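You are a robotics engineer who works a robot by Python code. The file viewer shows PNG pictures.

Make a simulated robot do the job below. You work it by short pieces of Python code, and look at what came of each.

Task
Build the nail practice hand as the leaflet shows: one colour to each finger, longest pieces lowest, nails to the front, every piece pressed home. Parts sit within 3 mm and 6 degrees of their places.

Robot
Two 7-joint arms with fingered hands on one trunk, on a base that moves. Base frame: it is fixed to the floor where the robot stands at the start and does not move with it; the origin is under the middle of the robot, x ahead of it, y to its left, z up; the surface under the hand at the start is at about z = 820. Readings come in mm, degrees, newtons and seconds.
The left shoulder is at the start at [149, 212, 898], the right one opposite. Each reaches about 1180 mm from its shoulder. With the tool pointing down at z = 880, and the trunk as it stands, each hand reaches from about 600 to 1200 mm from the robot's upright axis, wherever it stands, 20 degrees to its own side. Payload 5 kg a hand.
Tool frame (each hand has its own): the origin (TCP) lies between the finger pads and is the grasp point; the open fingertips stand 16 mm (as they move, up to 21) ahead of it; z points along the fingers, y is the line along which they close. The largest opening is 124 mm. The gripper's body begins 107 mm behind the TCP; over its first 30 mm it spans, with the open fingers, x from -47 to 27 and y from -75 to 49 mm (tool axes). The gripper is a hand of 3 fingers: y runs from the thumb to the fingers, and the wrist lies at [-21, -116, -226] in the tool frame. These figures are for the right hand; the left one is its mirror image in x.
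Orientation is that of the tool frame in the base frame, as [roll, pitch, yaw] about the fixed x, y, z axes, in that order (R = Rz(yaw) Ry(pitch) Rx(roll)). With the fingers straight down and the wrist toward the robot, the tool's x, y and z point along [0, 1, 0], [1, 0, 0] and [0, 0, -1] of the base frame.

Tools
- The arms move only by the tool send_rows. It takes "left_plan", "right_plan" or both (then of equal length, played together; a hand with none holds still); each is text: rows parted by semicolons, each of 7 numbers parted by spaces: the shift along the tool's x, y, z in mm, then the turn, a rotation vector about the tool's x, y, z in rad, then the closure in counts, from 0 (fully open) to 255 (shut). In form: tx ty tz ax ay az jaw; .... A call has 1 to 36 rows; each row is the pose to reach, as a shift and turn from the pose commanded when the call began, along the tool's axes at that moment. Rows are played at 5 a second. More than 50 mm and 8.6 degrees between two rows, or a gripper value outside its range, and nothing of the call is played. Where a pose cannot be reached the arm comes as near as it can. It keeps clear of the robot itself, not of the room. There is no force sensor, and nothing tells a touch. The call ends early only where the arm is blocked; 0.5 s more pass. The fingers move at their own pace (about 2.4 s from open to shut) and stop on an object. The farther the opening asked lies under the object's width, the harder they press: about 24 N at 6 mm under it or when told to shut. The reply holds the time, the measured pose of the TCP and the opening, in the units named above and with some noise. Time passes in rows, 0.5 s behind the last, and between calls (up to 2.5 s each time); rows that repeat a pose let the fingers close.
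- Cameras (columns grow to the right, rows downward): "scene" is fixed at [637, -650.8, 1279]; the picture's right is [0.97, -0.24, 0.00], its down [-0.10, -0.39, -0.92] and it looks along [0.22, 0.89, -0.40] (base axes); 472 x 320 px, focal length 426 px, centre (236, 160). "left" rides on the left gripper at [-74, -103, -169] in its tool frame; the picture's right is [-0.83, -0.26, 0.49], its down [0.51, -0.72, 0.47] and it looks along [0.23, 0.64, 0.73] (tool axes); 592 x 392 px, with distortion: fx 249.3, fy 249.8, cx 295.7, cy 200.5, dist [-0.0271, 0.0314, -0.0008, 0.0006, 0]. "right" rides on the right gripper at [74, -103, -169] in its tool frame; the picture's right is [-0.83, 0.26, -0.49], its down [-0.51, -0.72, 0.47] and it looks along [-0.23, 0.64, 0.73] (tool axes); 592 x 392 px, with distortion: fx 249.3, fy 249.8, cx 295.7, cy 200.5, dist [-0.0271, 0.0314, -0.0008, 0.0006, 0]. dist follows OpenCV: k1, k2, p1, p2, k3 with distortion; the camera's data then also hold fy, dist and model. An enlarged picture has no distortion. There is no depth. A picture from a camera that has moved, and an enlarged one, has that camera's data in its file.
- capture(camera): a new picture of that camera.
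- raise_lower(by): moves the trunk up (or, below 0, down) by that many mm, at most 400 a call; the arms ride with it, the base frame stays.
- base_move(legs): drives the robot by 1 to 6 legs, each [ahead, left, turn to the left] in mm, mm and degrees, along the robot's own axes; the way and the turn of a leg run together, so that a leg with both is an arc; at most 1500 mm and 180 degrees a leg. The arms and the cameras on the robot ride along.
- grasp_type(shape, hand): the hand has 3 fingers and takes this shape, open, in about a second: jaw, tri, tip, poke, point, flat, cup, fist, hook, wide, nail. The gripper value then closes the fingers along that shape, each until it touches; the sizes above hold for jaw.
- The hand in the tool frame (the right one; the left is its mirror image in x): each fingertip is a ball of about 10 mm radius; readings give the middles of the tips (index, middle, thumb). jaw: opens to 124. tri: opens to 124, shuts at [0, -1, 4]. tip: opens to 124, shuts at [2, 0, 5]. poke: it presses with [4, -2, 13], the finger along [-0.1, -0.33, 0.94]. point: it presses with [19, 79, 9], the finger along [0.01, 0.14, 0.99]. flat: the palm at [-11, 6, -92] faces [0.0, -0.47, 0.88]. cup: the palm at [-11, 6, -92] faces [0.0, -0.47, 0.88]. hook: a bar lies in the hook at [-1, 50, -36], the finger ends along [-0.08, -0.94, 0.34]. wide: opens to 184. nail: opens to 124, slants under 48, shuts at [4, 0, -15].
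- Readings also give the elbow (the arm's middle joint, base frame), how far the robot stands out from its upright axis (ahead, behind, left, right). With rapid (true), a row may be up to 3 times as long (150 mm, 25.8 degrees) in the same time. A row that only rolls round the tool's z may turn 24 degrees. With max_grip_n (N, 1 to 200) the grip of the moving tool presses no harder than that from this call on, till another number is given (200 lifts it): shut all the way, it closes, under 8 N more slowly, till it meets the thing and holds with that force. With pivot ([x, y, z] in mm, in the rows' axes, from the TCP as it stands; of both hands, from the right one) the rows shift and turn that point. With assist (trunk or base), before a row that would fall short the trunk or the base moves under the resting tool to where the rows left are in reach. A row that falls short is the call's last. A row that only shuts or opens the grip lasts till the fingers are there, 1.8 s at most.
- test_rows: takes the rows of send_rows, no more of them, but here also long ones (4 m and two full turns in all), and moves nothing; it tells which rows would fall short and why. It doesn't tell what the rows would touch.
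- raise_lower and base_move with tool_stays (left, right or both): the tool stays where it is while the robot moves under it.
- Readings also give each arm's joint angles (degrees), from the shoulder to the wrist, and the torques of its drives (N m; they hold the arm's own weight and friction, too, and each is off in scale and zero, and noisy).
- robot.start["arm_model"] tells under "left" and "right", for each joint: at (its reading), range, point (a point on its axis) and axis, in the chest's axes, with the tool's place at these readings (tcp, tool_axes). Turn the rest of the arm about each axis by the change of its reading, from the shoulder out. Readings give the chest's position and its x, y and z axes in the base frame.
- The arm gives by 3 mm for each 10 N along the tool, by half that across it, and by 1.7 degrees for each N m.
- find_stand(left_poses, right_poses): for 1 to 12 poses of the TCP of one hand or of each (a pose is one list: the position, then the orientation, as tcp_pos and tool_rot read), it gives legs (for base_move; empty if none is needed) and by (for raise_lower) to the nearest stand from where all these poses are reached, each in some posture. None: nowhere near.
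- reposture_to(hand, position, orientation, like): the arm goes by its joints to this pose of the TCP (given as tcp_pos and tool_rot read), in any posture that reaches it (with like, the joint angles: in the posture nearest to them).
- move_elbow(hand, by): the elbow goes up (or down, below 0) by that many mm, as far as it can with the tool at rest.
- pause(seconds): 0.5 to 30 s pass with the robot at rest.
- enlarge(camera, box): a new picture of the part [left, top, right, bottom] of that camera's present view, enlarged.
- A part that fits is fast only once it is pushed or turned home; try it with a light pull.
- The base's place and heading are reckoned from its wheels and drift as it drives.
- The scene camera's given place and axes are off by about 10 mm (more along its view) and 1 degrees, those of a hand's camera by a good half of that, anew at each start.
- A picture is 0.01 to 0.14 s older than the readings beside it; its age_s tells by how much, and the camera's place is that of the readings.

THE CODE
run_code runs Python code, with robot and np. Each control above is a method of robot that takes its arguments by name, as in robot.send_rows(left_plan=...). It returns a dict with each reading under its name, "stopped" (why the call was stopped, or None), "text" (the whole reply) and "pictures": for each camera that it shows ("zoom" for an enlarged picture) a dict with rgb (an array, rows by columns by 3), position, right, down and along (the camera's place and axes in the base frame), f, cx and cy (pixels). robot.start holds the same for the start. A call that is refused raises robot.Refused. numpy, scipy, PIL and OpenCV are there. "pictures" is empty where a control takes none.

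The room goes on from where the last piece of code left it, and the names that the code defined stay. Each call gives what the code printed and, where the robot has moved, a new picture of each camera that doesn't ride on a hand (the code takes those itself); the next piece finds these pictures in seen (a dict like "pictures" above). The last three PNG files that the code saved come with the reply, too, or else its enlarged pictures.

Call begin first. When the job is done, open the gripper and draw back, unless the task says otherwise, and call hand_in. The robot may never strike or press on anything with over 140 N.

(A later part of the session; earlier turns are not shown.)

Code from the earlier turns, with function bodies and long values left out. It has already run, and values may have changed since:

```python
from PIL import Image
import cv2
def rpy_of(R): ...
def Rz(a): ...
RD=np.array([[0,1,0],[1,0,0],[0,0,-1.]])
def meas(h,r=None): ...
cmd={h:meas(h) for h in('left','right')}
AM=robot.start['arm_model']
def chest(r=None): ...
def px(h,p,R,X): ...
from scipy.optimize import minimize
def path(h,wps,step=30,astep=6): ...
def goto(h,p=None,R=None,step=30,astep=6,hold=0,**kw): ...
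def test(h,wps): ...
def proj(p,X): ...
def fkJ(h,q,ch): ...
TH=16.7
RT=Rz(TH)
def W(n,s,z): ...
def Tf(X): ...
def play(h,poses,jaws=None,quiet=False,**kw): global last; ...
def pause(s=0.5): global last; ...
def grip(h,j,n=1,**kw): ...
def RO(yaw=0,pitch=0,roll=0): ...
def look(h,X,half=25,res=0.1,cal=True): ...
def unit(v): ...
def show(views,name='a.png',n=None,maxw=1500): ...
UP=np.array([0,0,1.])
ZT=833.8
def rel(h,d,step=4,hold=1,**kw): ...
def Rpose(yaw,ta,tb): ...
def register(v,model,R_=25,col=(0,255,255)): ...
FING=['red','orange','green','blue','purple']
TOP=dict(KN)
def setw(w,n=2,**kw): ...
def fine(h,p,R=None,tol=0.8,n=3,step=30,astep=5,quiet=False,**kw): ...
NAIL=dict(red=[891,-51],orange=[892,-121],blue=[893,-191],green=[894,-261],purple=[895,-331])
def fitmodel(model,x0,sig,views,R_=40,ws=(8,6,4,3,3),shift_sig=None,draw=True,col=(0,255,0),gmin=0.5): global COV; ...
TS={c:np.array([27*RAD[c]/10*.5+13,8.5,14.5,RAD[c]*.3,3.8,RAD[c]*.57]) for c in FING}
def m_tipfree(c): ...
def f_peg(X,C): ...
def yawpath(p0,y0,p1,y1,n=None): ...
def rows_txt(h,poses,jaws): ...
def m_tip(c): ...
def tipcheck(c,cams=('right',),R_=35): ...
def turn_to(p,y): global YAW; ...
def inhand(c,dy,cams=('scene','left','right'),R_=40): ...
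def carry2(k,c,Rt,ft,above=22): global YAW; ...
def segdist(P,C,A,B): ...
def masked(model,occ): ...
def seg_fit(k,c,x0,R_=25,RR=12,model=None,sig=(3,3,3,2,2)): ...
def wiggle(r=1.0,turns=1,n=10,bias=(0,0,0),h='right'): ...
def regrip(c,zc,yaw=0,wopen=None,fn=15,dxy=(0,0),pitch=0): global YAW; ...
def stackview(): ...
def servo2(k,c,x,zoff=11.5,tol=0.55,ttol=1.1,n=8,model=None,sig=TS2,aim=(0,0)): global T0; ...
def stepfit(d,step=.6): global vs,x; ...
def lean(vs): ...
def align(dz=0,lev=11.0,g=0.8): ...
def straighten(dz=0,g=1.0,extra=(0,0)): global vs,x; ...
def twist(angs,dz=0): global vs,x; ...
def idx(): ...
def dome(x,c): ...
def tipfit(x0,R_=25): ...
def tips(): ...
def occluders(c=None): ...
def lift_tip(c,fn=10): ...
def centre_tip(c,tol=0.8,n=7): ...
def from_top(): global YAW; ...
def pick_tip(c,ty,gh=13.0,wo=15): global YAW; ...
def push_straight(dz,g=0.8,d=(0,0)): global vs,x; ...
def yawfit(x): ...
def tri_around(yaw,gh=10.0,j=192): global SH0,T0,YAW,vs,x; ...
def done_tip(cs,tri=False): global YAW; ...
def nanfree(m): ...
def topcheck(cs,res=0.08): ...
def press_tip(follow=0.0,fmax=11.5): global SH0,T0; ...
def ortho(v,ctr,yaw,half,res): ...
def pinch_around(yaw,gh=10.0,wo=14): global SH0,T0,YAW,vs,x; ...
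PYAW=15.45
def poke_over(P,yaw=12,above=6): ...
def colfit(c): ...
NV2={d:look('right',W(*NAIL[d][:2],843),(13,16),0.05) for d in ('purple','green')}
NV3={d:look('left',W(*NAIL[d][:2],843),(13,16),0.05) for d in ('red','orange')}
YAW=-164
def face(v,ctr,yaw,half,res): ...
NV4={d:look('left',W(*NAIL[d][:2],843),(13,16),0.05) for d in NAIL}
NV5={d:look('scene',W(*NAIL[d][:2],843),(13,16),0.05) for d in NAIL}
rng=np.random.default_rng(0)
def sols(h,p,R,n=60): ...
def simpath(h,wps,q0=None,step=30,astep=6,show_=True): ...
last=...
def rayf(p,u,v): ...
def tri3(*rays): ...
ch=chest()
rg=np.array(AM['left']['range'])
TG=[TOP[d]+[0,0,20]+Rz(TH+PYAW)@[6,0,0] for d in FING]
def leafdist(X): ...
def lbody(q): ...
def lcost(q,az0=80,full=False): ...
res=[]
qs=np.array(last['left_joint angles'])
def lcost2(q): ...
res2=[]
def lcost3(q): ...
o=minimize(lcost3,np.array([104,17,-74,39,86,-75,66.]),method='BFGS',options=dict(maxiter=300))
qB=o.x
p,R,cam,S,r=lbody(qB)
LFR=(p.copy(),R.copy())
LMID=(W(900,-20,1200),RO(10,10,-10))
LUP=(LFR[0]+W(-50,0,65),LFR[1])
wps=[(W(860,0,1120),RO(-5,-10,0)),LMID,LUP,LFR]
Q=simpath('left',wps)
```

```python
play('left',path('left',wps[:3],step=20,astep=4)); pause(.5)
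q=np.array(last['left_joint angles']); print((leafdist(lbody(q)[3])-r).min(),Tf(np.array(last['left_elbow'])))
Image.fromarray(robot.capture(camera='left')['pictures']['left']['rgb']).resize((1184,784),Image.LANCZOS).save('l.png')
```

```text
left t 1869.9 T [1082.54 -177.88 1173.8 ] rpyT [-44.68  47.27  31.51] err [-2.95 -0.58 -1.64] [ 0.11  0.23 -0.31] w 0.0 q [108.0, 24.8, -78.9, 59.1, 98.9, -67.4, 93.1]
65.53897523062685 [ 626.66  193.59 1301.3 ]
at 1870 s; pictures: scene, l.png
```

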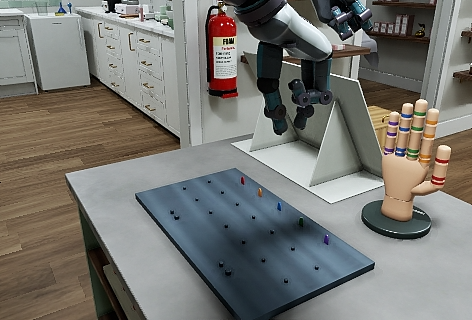

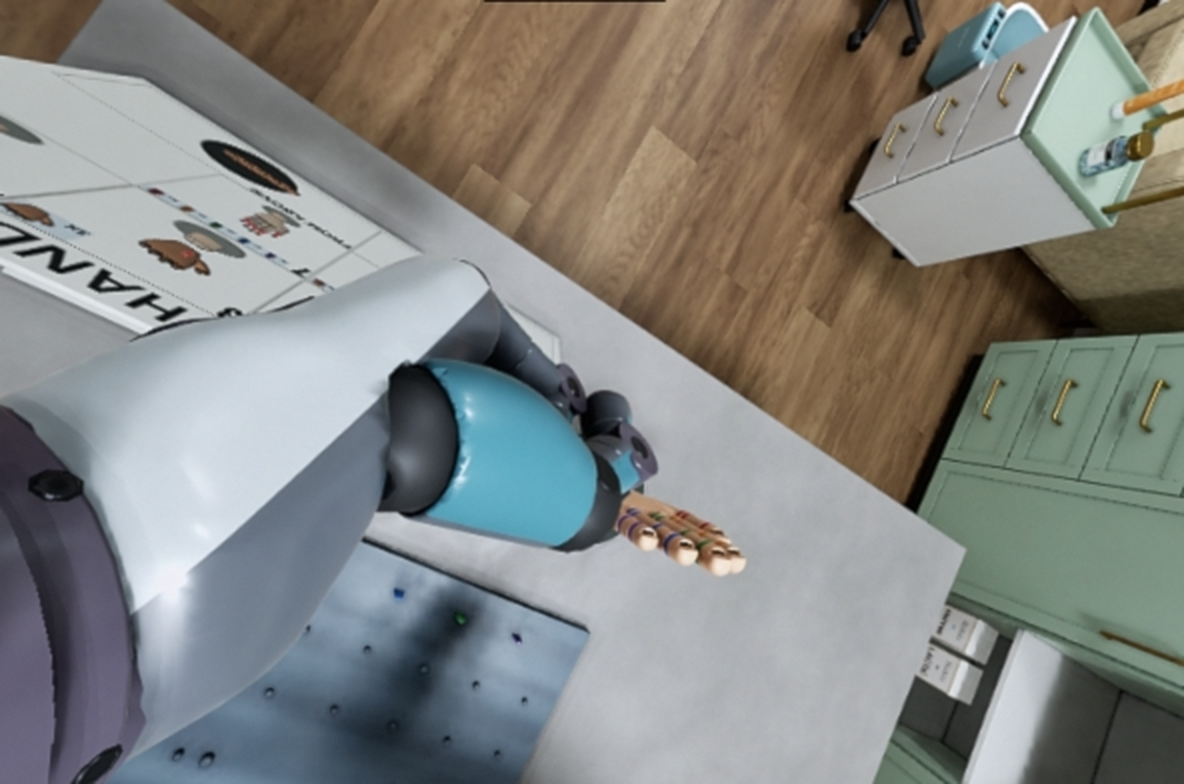

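```python
goto('left',*LFR,step=12,astep=3,hold=2); pause(.5)
q=np.array(last['left_joint angles']); print((leafdist(lbody(q)[3])-r).min(),Tf(np.array(last['left_elbow'])))
Image.fromarray(robot.capture(camera='left')['pictures']['left']['rgb']).resize((1184,784),Image.LANCZOS).save('l.png')
v=look('left',TOP['green']+[0,0,-8],(45,55),0.1); show([v]); print(Tf(v['position']))
```

```text
left t 1872.5 T [1133.63 -175.67 1109.5 ] rpyT [-44.68  47.27  31.51] err [-1.86  1.64 -0.94] [ 0.11  0.23 -0.31] w 0.0 q [105.4, 16.8, -78.9, 41.7, 100.9, -65.7, 81.7]
52.017564154662836 [ 649.96  131.37 1275.1 ]
[1145.36  -83.46 1306.75]
at 1873 s; pictures: scene, l.png, a.png
```

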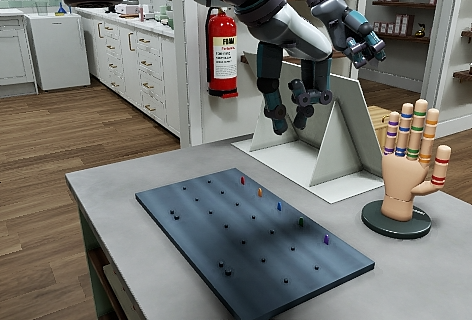

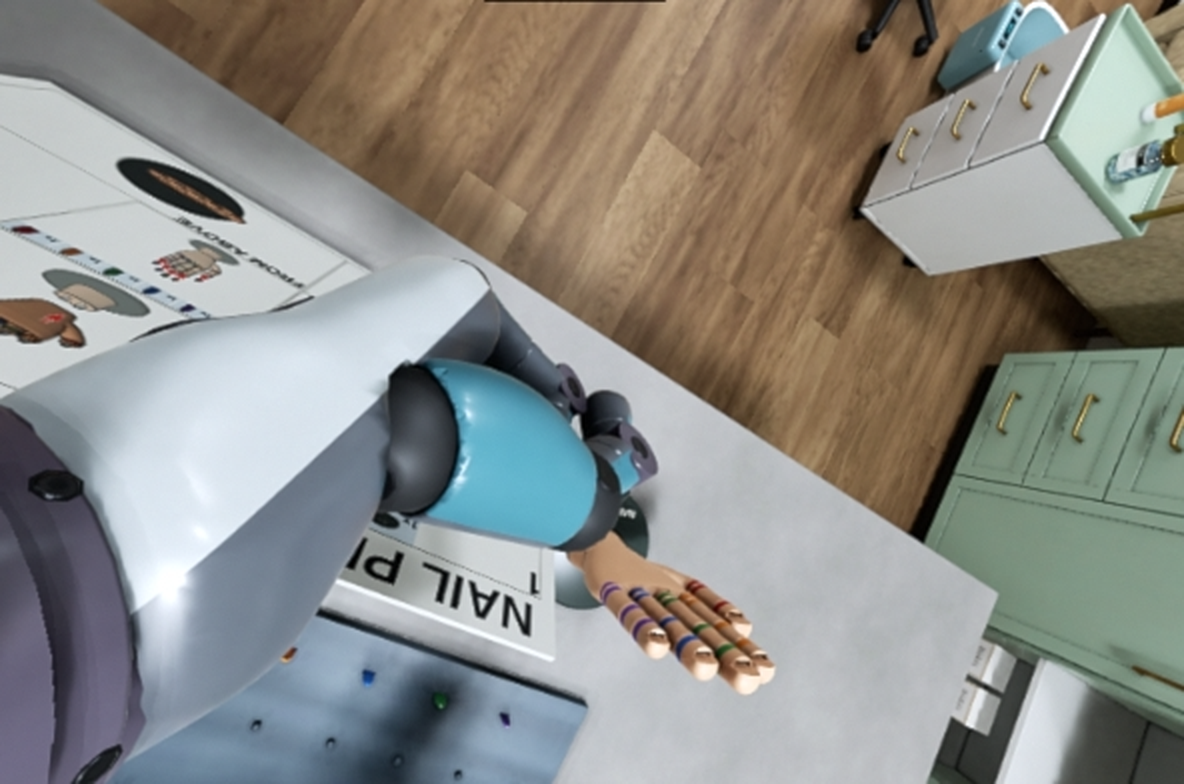

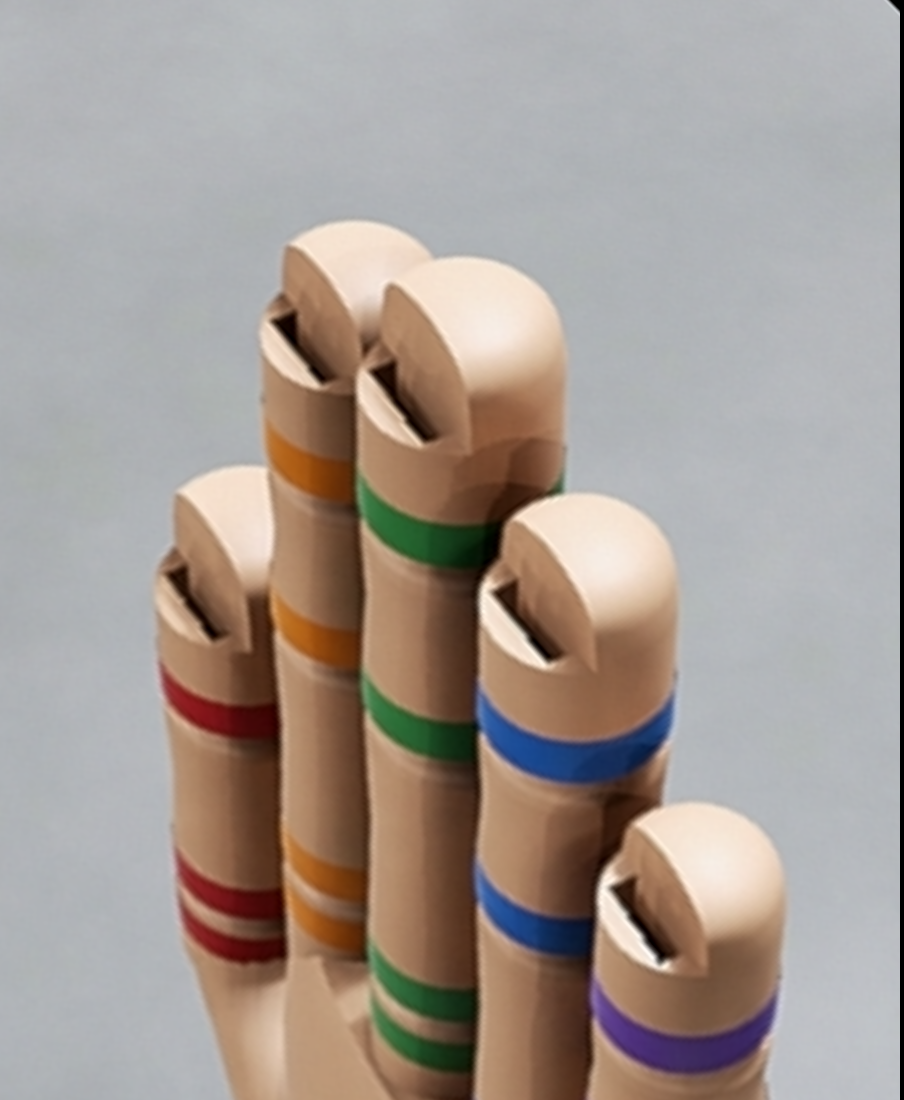

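```python
NA={d:TS[d][5]-0.45 for d in FING}; NL=24.5; NT=2.7; ZN=ZT-1.0
def f_nail(O,R,C,a,L=None,t=None,zmin=None,bottom=True):
    L=L or NL; te=(t or NT)/2-0.15; c=R.T@(C-O); P=[];N=[]
    V=[(a,0.6),(a,L-10.3),(.78*a,L-5.2),(.42*a,L-1.1),(0,L)]; E=[]
    for sg in(1,-1):
        for (y0,z0),(y1,z1),n in zip(V[:-1],V[1:],(12,4,3,1)): E.append((np.array([0,sg*y0,z0]),np.array([0,sg*y1,z1]),n,unit(np.array([0,sg*(z1-z0),y0-y1]))))
    if bottom: E.append((np.array([0,-a+.6,0]),np.array([0,a-.6,0]),12,np.array([0,0,-1.])))
    for A,B,n,m in E:
        for u in (np.arange(n)+.5)/n:
            p=A+(B-A)*u; p[0]=te*np.sign(c[0])*(-1 if m@(c-p)>0 else 1); nn=unit(np.cross(B-A,p-c)); P.append(p); N.append(nn*np.sign(nn@m))
    if bottom:  # the end's lower edge, along the thickness
        sg=np.sign(c[1])*(1 if c[2]>0 else -1)
        for u in(-.5,0,.5): p=np.array([u*te,sg*(a-.1),.1]); nn=unit(np.cross([1.,0,0],p-c)); P.append(p); N.append(nn*np.sign(nn@[0,sg*.01,-1]))
    P=O+np.array(P)@R.T; vis=np.ones(len(P),bool) if zmin is None else P[:,2]>zmin
    return P,np.array(N)@R.T,vis
def m_nail(c,**kw): return lambda x,C,j: f_nail(W(*x[:3]),Rpose(x[5],x[3],x[4]),C,NA[c],**kw)
def m_tray(c): return lambda x,C,j: f_nail(W(x[0],x[1],x[2]-NL),Rpose(0.8,0,0),C,x[3],t=x[4],zmin=ZN+2.5,bottom=False)
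ims=[]; NP={}
for d in FING:
    vs=[NV4[d],NV5[d]]+[V_[d] for V_ in(NV2,NV3) if d in V_]
    for v_ in vs: v_.pop('ov',None)
    x,q,sh=fitmodel(m_tray(d),[*NAIL[d],ZN+18,NA[d],2.7],[2,2,2,1,1],vs,R_=60,shift_sig=1.5,ws=(16,12,8,6,4,4)); print(d,x,NA[d],q,np.round(sh.ravel(),1)); NP[d]=x[:3]; ims+=vs
show(ims,n=5)
```

```text
red [892.74 -49.86 851.74   5.76   2.19] 5.946922327535278 [0.88, 0.92, 1.0] [-0.8 -1.5 -0.3  1.4 -0.8 -0.5]
orange [ 893.96 -119.96  851.83    5.1     2.  ] 5.135146989680554 [0.86, 0.71, 0.93] [-0.6 -0.8 -0.4  1.1 -1.  -0.7]
green [ 895.44 -259.99  851.94    5.23    2.23] 5.343943915856911 [0.89, 0.82, 0.82] [-0.5 -1.5  1.   1.4  1.  -1.2]
blue [ 894.76 -190.06  851.7     4.9     2.01] 4.931141090472603 [0.73, 0.85] [-0.4 -1.   0.2  0.7]
purple [ 896.55 -330.14  852.06    4.59    1.94] 4.6499994001835425 [1.0, 0.89, 0.96] [-0.6 -0.9  1.   1.   1.6 -0.7]
at 1873 s; pictures: a.png
```

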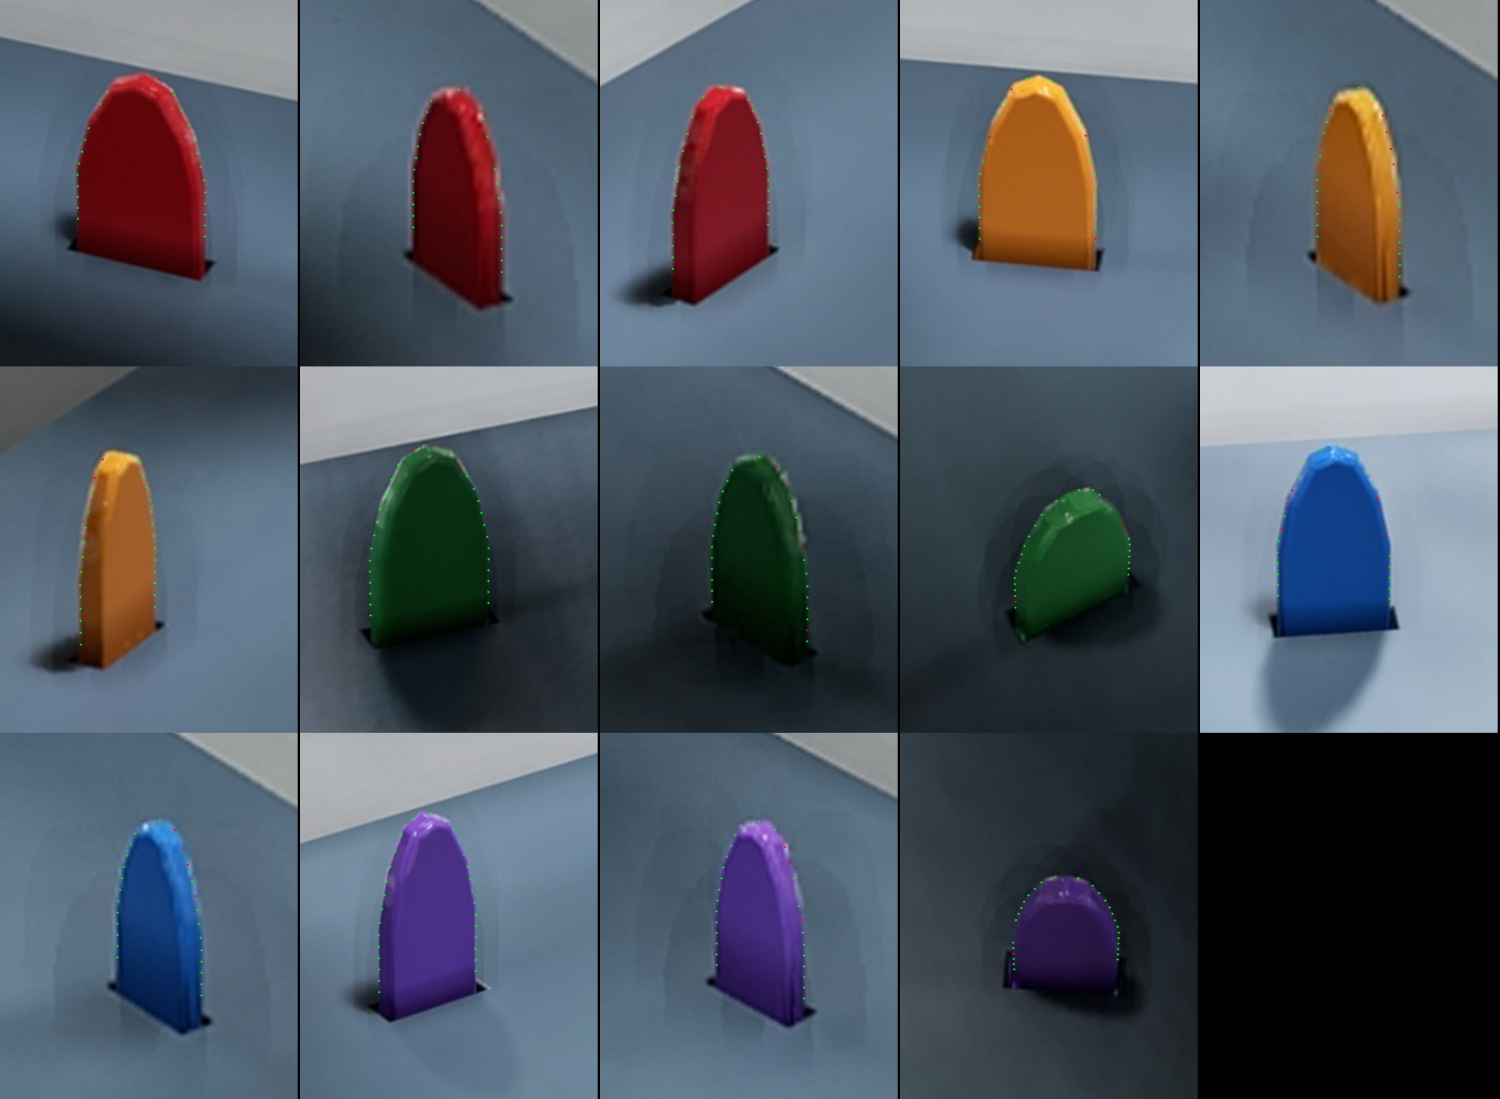

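```python
NT=2.15; NA={d:NA[d]-0.07 for d in FING}
for d in FING: NP[d][2]=851.8
PCX=np.array([0.7,-0.6,4.3]); RN=RO(-4,-3,0)
def ballarc(B,C,r,a0=-100,a1=100,n=16):
    v=unit(B-C); dn=unit(-UP+v*v[2]); rt=np.cross(dn,v); a=np.radians(np.linspace(a0,a1,n)); N=np.cos(a)[:,None]*dn+np.sin(a)[:,None]*rt
    return B+r*N,N,np.ones(n,bool)
def balls():
    pm,Rm=meas('right'); f=np.array(last['right_fingertips'],float); return pm+Rm@f[0],pm+Rm@f[2]
def traycheck(c,draw=True):
    X=W(*NP[c])-[0,0,3]; vs=[look(h,X,(26,20),0.06) for h in('right','scene')]; I,T_=balls()
    occ=[(I,I+[0,0,30],9.5),(T_,T_+[0,0,30],10.5)]
    m=masked(lambda x,C,j: f_nail(W(x[0],x[1],x[2]-NL),Rpose(0.8,0,0),C,NA[c],zmin=ZN+2.5,bottom=False),occ)
    x,q,sh=fitmodel(m,NP[c],[2,2,2],vs,R_=55,shift_sig=0.8,ws=(16,12,8,6,4,4))
    pm,Rm=meas('right'); e=Rm.T@(W(*x)-pm)-PCX
    for v_ in vs:
        for B in(I,T_):
            for p_ in proj(v_,ballarc(B,v_['position'],9.5,-120,120,25)[0]): cv2.circle(v_['ov'],tuple(p_.astype(int)),1,(255,255,0),-1)
    print('nail',x-NP[c],q,np.round(sh.ravel(),1),'top from pinch (tool)',e); return e,q,vs
def over_nail(c,dz=3.2,wo=14):
    global YAW
    t=W(*NP[c])-[0,0,dz]-RN@PCX; p0=meas('right')[0]; zs=max(p0[2],960)
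    play('right',path('right',[(np.r_[p0[:2],zs],None),(np.r_[(t-W(30,0,0))[:2],zs],RN),(np.r_[t[:2],930],RN)],step=25,astep=4),quiet=True); YAW=-4
    setw(wo,2); fine('right',t+[0,0,25],RN,step=15,n=1,tol=1.2,quiet=True); fine('right',t+[0,0,7],RN,step=5,n=2,quiet=True)
    goto('right',cmd['right'][0]-[0,0,6.5],None,step=3,hold=1,quiet=True); pause(.5)
c='purple'; over_nail(c); e,q,vs=traycheck(c); print(last['right_fingertips'],last['right_grip_width']); show(vs)
```

```text
nail [ 0.07 -0.2  -0.55] [0.92, 0.57] [ 0.2  0.8  0.6 -0.5] top from pinch (tool) [-1.74  0.75 -1.23]
[[2.0, 16.7, 5.6], [-13.0, -4.0, -56.2], [-0.5, -18.0, 4.6]] 14.0
at 1883 s; pictures: scene, a.png
```

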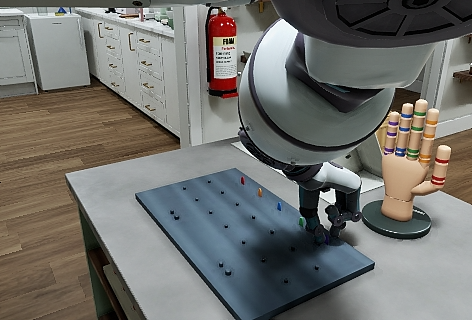

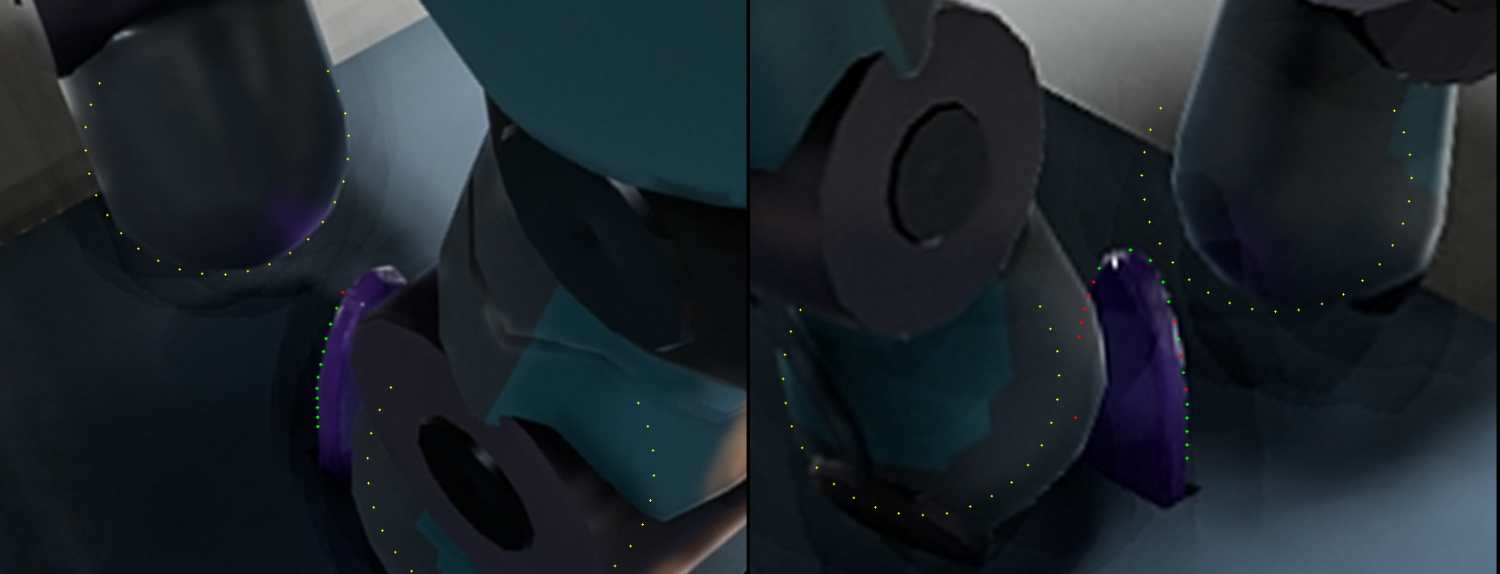

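```python
def nomballs(w=None):
    pm,Rm=meas('right'); w=WOP if w is None else w
    return pm+Rm@[2.0,w/2+9.5,5.3],pm+Rm@[-0.3,-w/2-10.9,4.2]
PCX=np.array([0.9,-0.4,4.4]); WOP=14
def traycheck(c):
    X=W(*NP[c])-[0,0,1]; vs=[look(h,X,(27,21),0.06) for h in('right','scene')]; I,T_=nomballs()
    occ=[(I,I+[0,0,30],9.5),(T_,T_+[0,0,30],11)]; qs=[];ss=[]
    for v_ in vs:
        q,s=register(v_,lambda C: ballarc(I,C,9.7 if v_['h']=='scene' else 9.3,-100,(35 if v_['h']=='scene' else 100),24),60); v_['cx']+=0; qs.append(q); ss.append(s)
    m=masked(lambda x,C,j: f_nail(W(x[0],x[1],x[2]-NL),Rpose(0.8,0,0),C,NA[c],zmin=ZN+2.5,bottom=False),occ)
    x,q,sh=fitmodel(m,NP[c],[4,4,3],vs,R_=70,ws=(16,12,8,6,4,4))
    pm,Rm=meas('right'); e=Rm.T@(W(*x)-pm)-PCX
    print('nail',x-NP[c],q,'ball q',qs,np.round(np.ravel(ss)*.6,1),'top from pinch (tool)',e); return e,q+qs,vs
e,q,vs=traycheck(c); show(vs)
```

```text
nail [-1.53  1.06 -0.09] [0.58, 0.71] ball q [0.67, 0.58] [ 0.   0.   2.4 -0.1] top from pinch (tool) [-0.79 -1.11 -1.89]
at 1883 s; pictures: a.png
```

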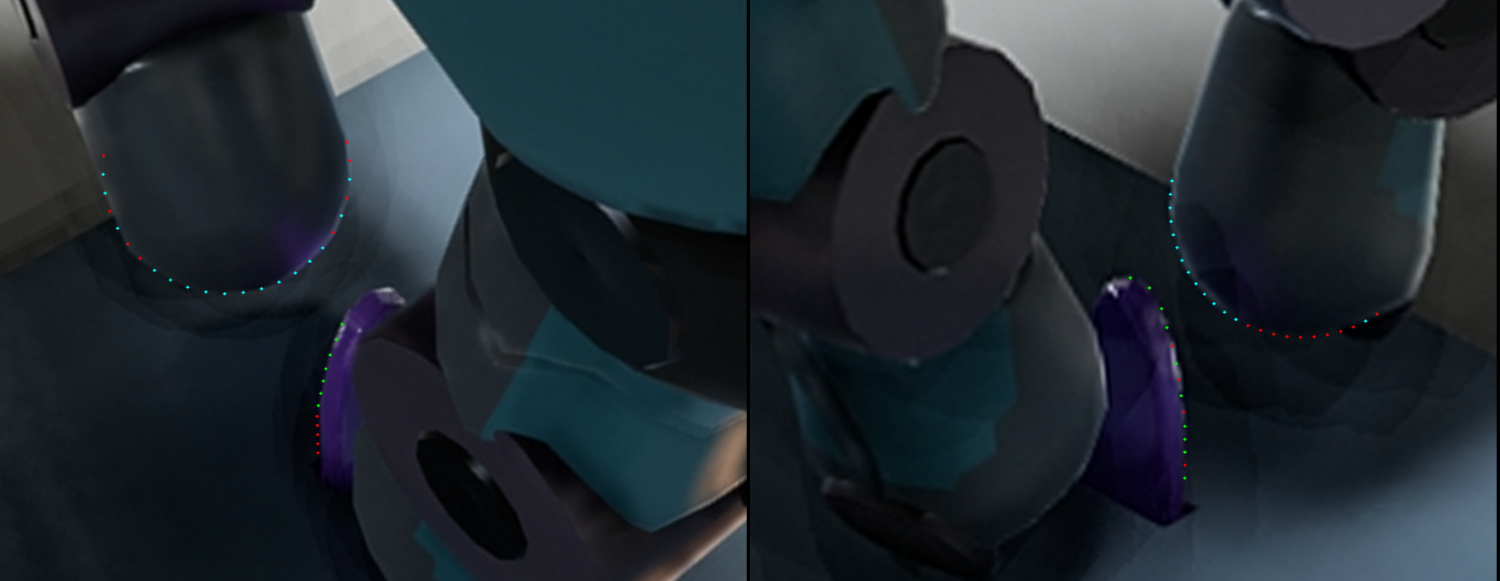

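```python
def centre_nail(c,dz=3.0,n=8):
    for i in range(n):
        e,q,vs=traycheck(c); d=e+[0,0,dz]
        if min(q)<0.3 or np.abs(d).max()>5: show(vs); raise RuntimeError('poor fit')
        if abs(d[0])<0.9 and abs(d[1])<1.2 and abs(d[2])<0.6: return vs
        goto('right',cmd['right'][0]+0.6*meas('right')[1]@d,None,hold=1,quiet=True); pause(.5)
    show(vs); raise RuntimeError('not centred')
vs=centre_nail(c,3.0)
grip('right',255,5,max_grip_n=6); pause(.5); print(last['right_grip_width'],last['right_fingertips'])
X=W(*NP[c])-[0,0,1]; vs2=[look(h,X,(27,21),0.06) for h in('right','scene')]; show(vs+vs2,n=2)
```

```text
nail [-1.67  0.96  0.96] [1.0, 0.6] ball q [0.67, 0.62] [ 0.   0.   2.4 -0.1] top from pinch (tool) [-0.9  -1.19 -2.94]
1.7 [[4.5, 9.3, 4.4], [-12.7, -3.1, -70.7], [-0.3, -10.3, 2.7]]
at 1886 s; pictures: scene, a.png
```

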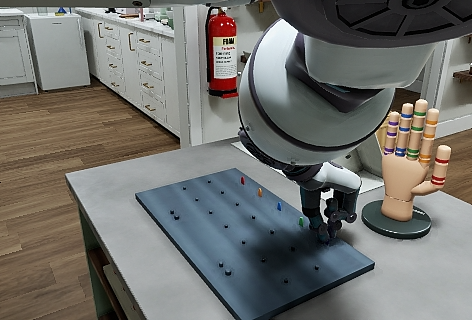

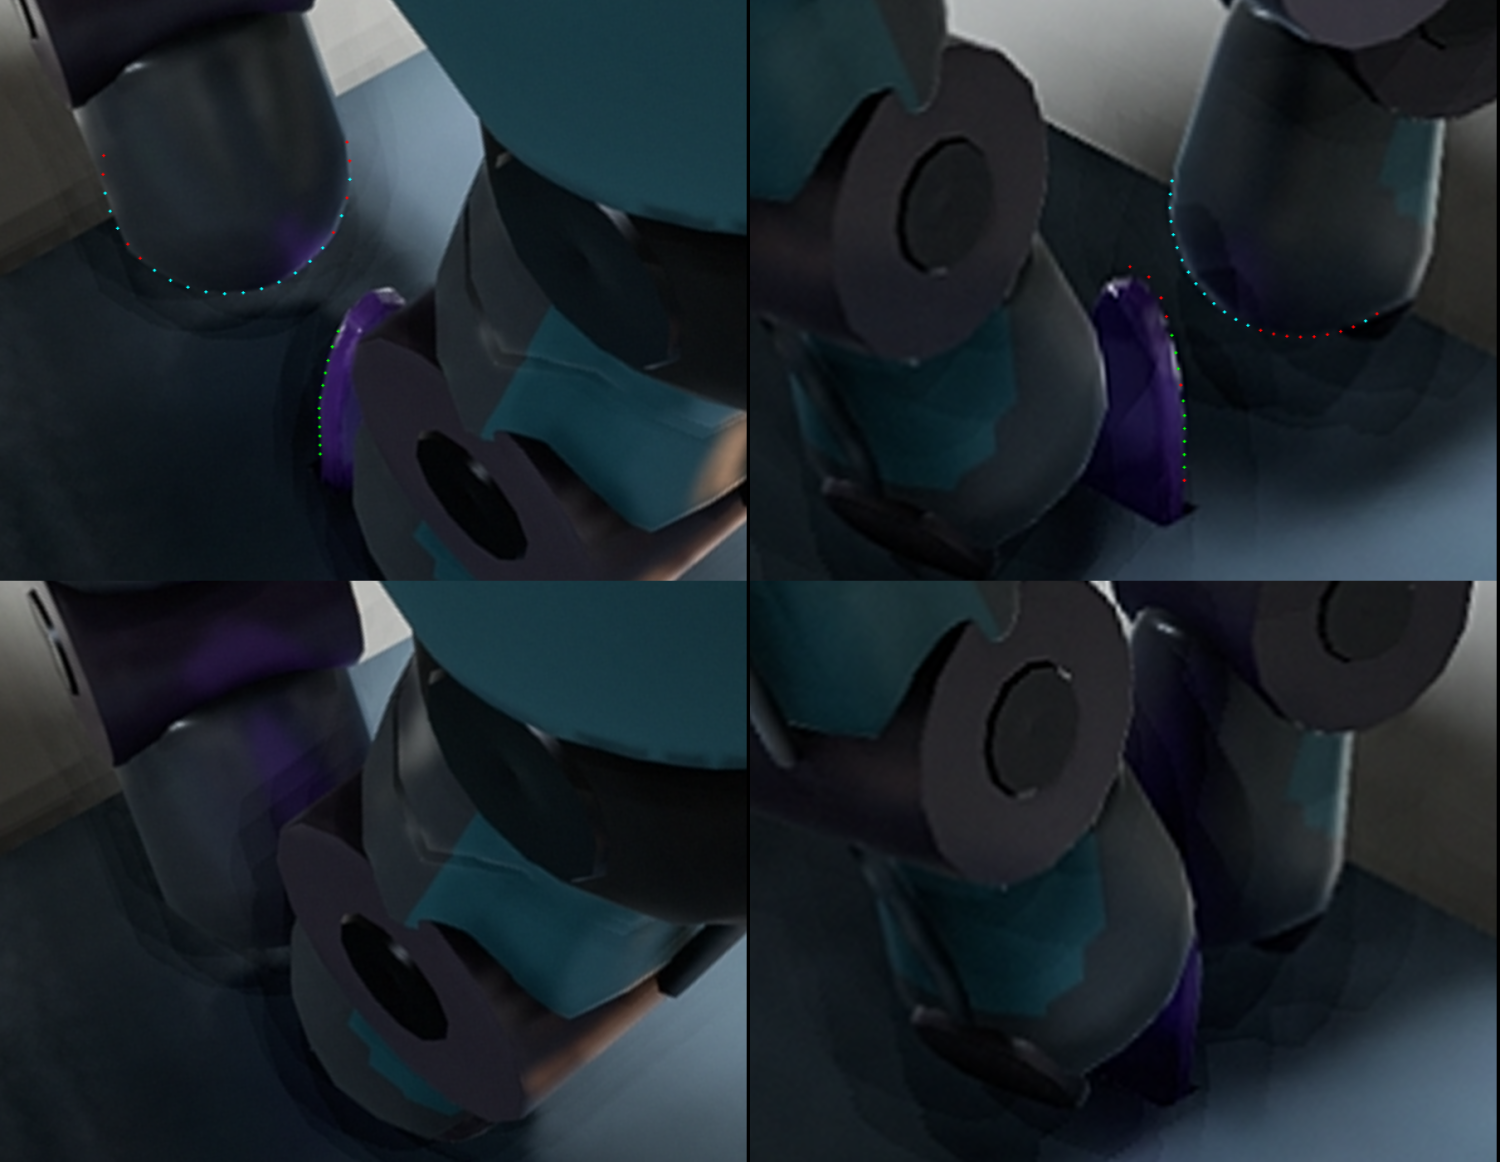

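```python
setw(14,3); pause(.5)
def traycheck(c):
    X=W(*NP[c])-[0,0,1]; vs=[look(h,X,(27,21),0.06) for h in('right','scene')]; I,T_=nomballs()
    occ=[(I,I+[0,0,30],9.5),(T_,T_+[0,0,30],10.0)]; qs=[];ss=[]
    for v_ in vs:
        v_['rgb']=(255*(v_['rgb']/255.)**0.65).astype(np.uint8)
        q,s=register(v_,lambda C: ballarc(I,C,9.7 if v_['h']=='scene' else 9.3,-100,(35 if v_['h']=='scene' else 100),24),60); qs.append(q); ss.append(s)
    def m0(x,C,j):
        P,N,V=f_nail(W(x[0],x[1],x[2]-NL),Rpose(0.8,0,0),C,NA[c],zmin=ZN+2.5,bottom=False); top=np.r_[16:20,36:40]
        return np.r_[P,P[top],P[top]],np.r_[N,N[top],N[top]],np.r_[V,V[top],V[top]]
    m=masked(m0,occ)
    x,q,sh=fitmodel(m,NP[c],[4,4,3],vs[1:],R_=70,ws=(10,6,4),draw=False)
    x2,q,sh=fitmodel(m,x,[4,4,3],vs,R_=45,ws=(10,8,6,4,4))
    pm,Rm=meas('right'); e=Rm.T@(W(*x2)-pm)-PCX
    print('nail',x2-NP[c],q,'ball q',qs,np.round(np.ravel(ss)*.6,1),'top from pinch (tool)',e); return e,q+qs,vs
vs=centre_nail(c,3.0); show(vs)
```

```text
nail [-0.31  1.46 -1.07] [0.48, 0.5] ball q [0.83, 0.75] [-0.3 -0.3  2.9 -0.5] top from pinch (tool) [-0.21  0.05 -0.94]
nail [ 1.8  -0.43  0.54] [0.5, 0.68] ball q [0.75, 0.54] [-1.2 -0.1 -0.   0.8] top from pinch (tool) [-0.59 -0.47 -3.19]
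at 1889 s; pictures: scene, a.png
```

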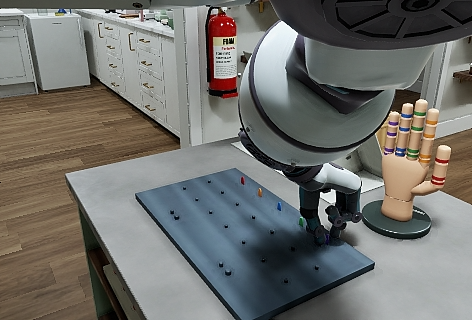

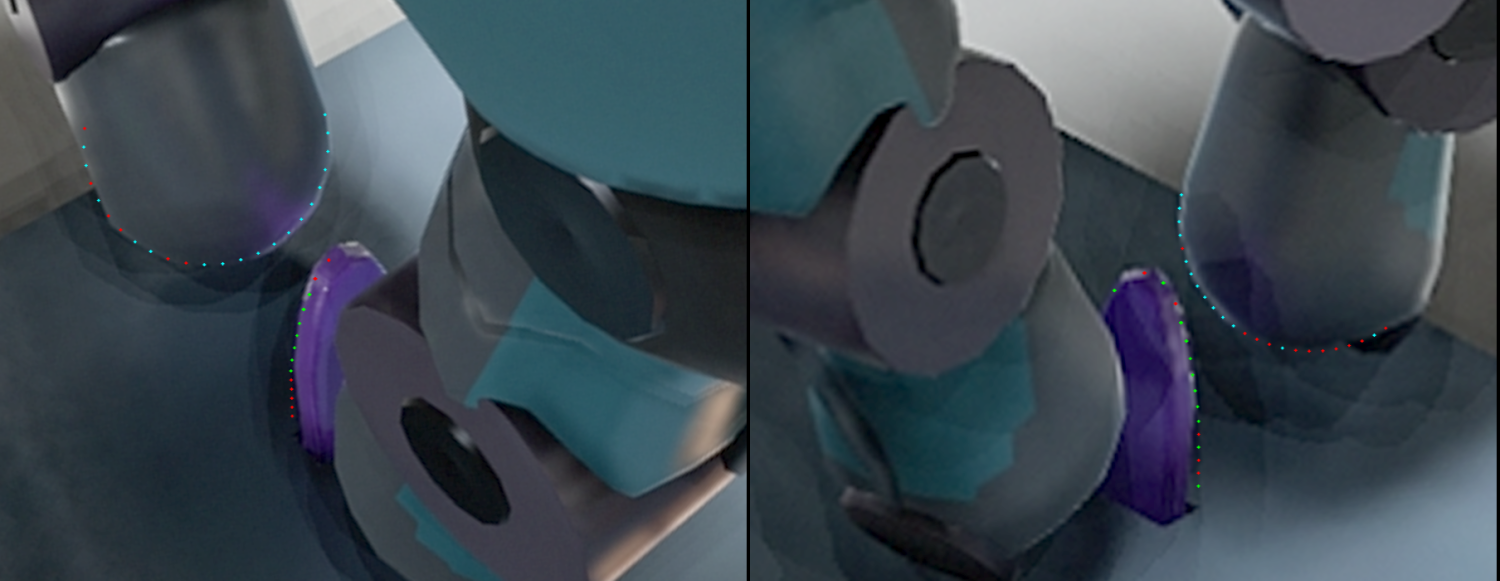

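```python
grip('right',255,5,max_grip_n=6); pause(.5); print(last['right_grip_width'],last['right_fingertips'])
X=W(*NP[c])-[0,0,4]; g_=lambda v_:(255*(v_['rgb']/255.)**0.6).astype(np.uint8)
a=[g_(look('scene',X,(24,24),0.07))]
rel('right',(0,0,4),step=1.5,quiet=True); pause(.5); a.append(g_(look('scene',X,(24,24),0.07))); print(last['right_grip_width'],last['right_fingertips'])
show(a)
```

```text
0.1 [[2.6, 8.3, 5.3], [-12.4, -4.4, -71.1], [0.1, -10.3, 2.3]]
0.1 [[2.6, 8.3, 5.3], [-12.4, -4.4, -71.1], [0.1, -10.3, 2.3]]
at 1894 s; pictures: scene, a.png
```

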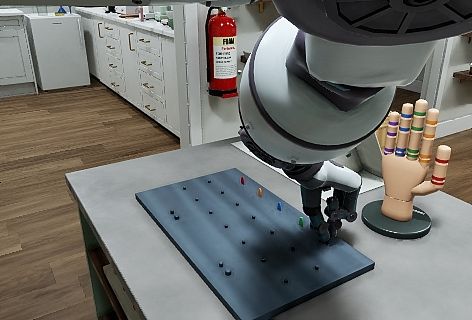

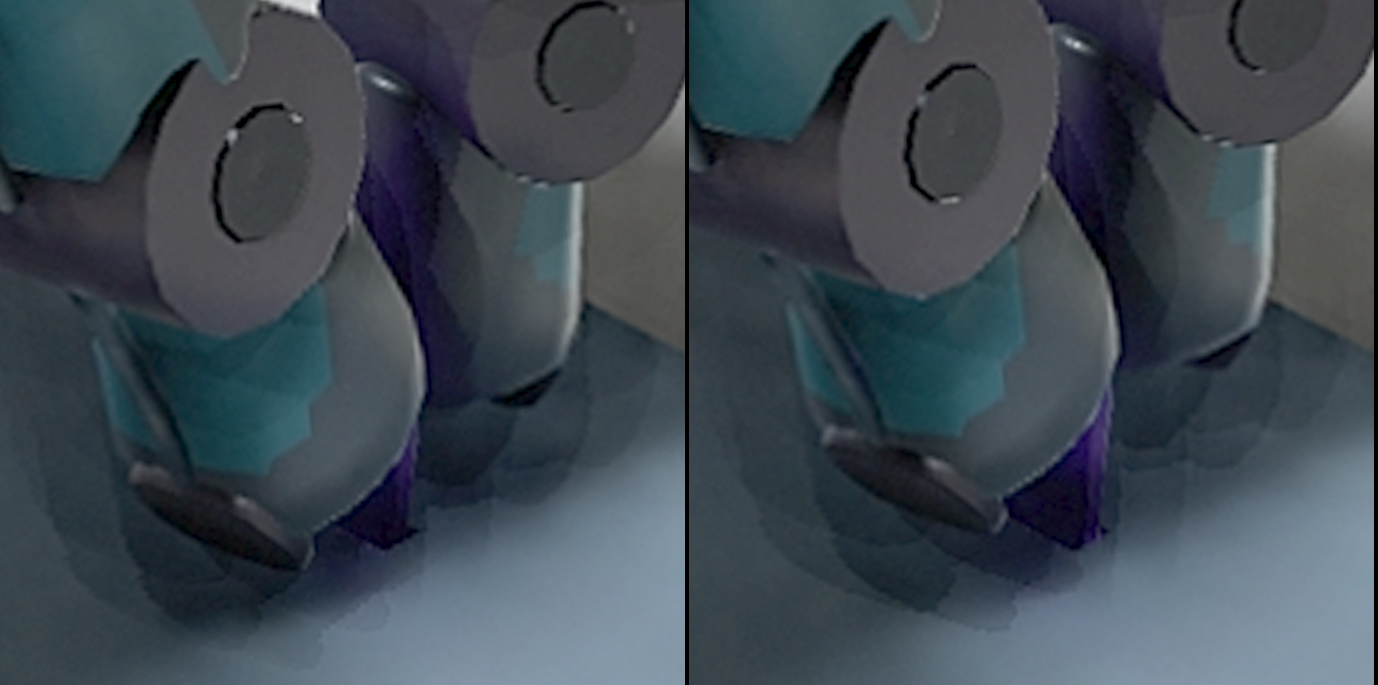

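```python
a=[]
for dz in (4,7):
    rel('right',(0,0,dz),step=1.5,quiet=True); pause(.5); a.append(g_(look('scene',X+[0,0,3],(24,24),0.07))); print(last['right_grip_width'],last['right_fingertips'])
show(a)
```

```text
0.1 [[2.6, 8.3, 5.3], [-12.4, -4.4, -71.1], [0.1, -10.3, 2.3]]
0.1 [[2.6, 8.3, 5.3], [-12.4, -4.4, -71.1], [0.1, -10.3, 2.3]]
at 1897 s; pictures: scene, a.png
```

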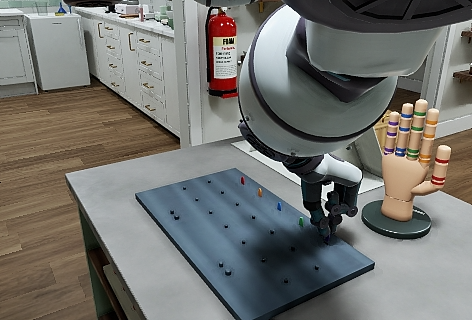

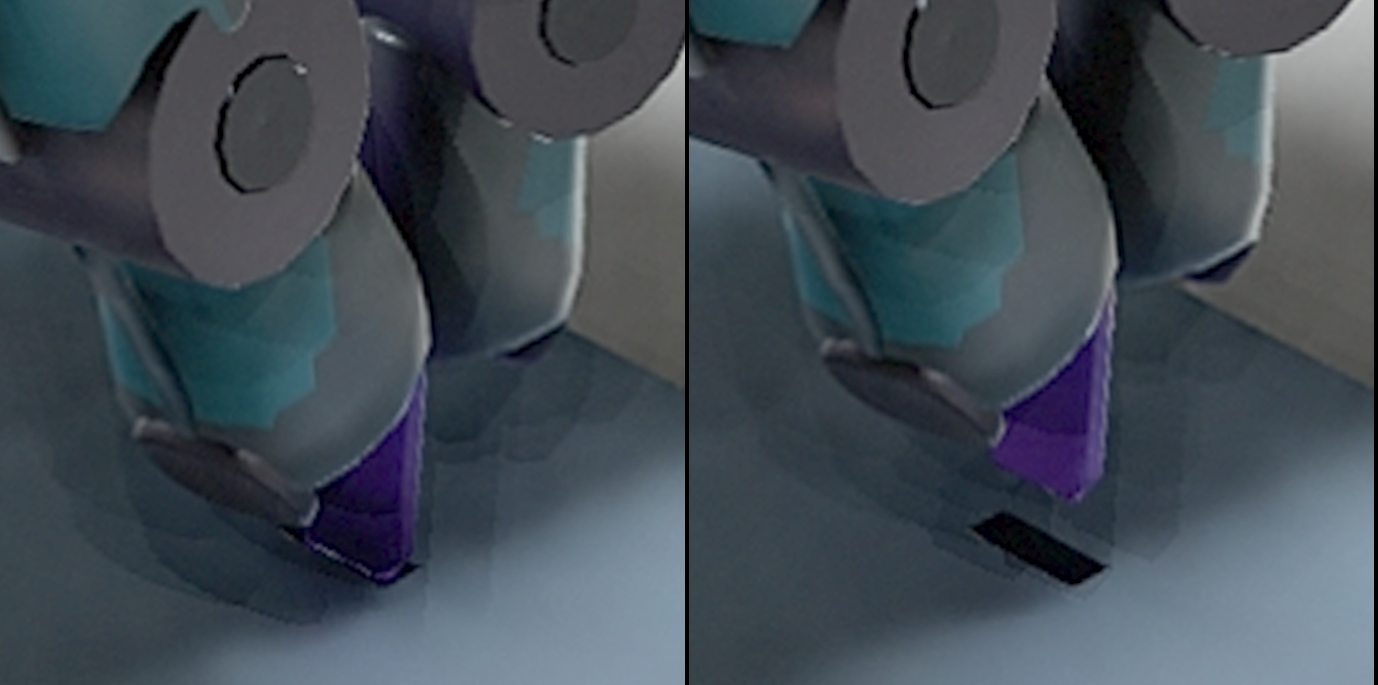

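```python
NL=25.0; WOP=0
rel('right',(0,0,25),step=8,quiet=True); goto('right',W(900,-400,930),RO(4,-3,0),step=15,astep=2,hold=2,quiet=True); YAW=4; pause(.5)
def nocc():
    I,T_=nomballs(0.5); pm,Rm=meas('right'); f=lambda B,v:B+Rm@np.array(v,float)
    return [(I,f(I,[0,8,-18]),10.3),(T_,f(T_,[0,-8,-18]),11.3),(f(I,[0,6,7.5]),f(I,[0,9,3]),4.5),(f(T_,[-3,-5,9]),f(T_,[3,-5,9]),4),(f(I,[0,12,-26]),f(I,[0,22,-65]),15.5),(f(T_,[0,-12,-26]),f(T_,[0,-22,-65]),15.5)]
def nail_inhand(c,x0=None,R_=60,free_a=False):
    pm,Rm=meas('right'); g=Tf(pm+Rm@(PCX+[0,0,NL-3])); x0=[*g,0,0,YAW+9] if x0 is None else x0
    vs=[look(h,W(*x0[:3])+[0,0,10],(20,22),0.06) for h in('scene','left')]
    x,q,sh=fitmodel(masked(m_nail(c),nocc()),x0,[3,3,3,6,6,8],vs,R_=R_,shift_sig=1.0,ws=(20,14,10,8,6,4,4))
    Rt=RD@Rm.T@Rpose(x[5],x[3],x[4]); print('in hand',x,q,'sd',COV[3:],'rel rpy',rpy_of(Rt),'foot',Rm.T@(W(*x[:3])-pm),np.round(sh.ravel(),1)); return x,Rt,vs
x,Rt,vs=nail_inhand(c); pause(3); x,Rt,vs2=nail_inhand(c,x); show(vs+vs2,n=2)
```

```text
in hand [ 900.33 -397.45  903.16    4.51   -0.27   13.19] [0.92, 0.31] sd [2.05 1.43 1.33] rel rpy [2.   7.25 9.61] foot [ 1.55 -2.13 27.86] [0.4 0.1 0.5 0.1]
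in hand [ 900.3  -397.76  903.22    3.72    0.24   12.05] [0.92, 0.31] sd [1.8  1.26 1.13] rel rpy [1.19 6.62 8.42] foot [ 1.34 -2.13 27.8 ] [ 0.2 -0.   0.1  0. ]
at 1904 s; pictures: scene, a.png
```

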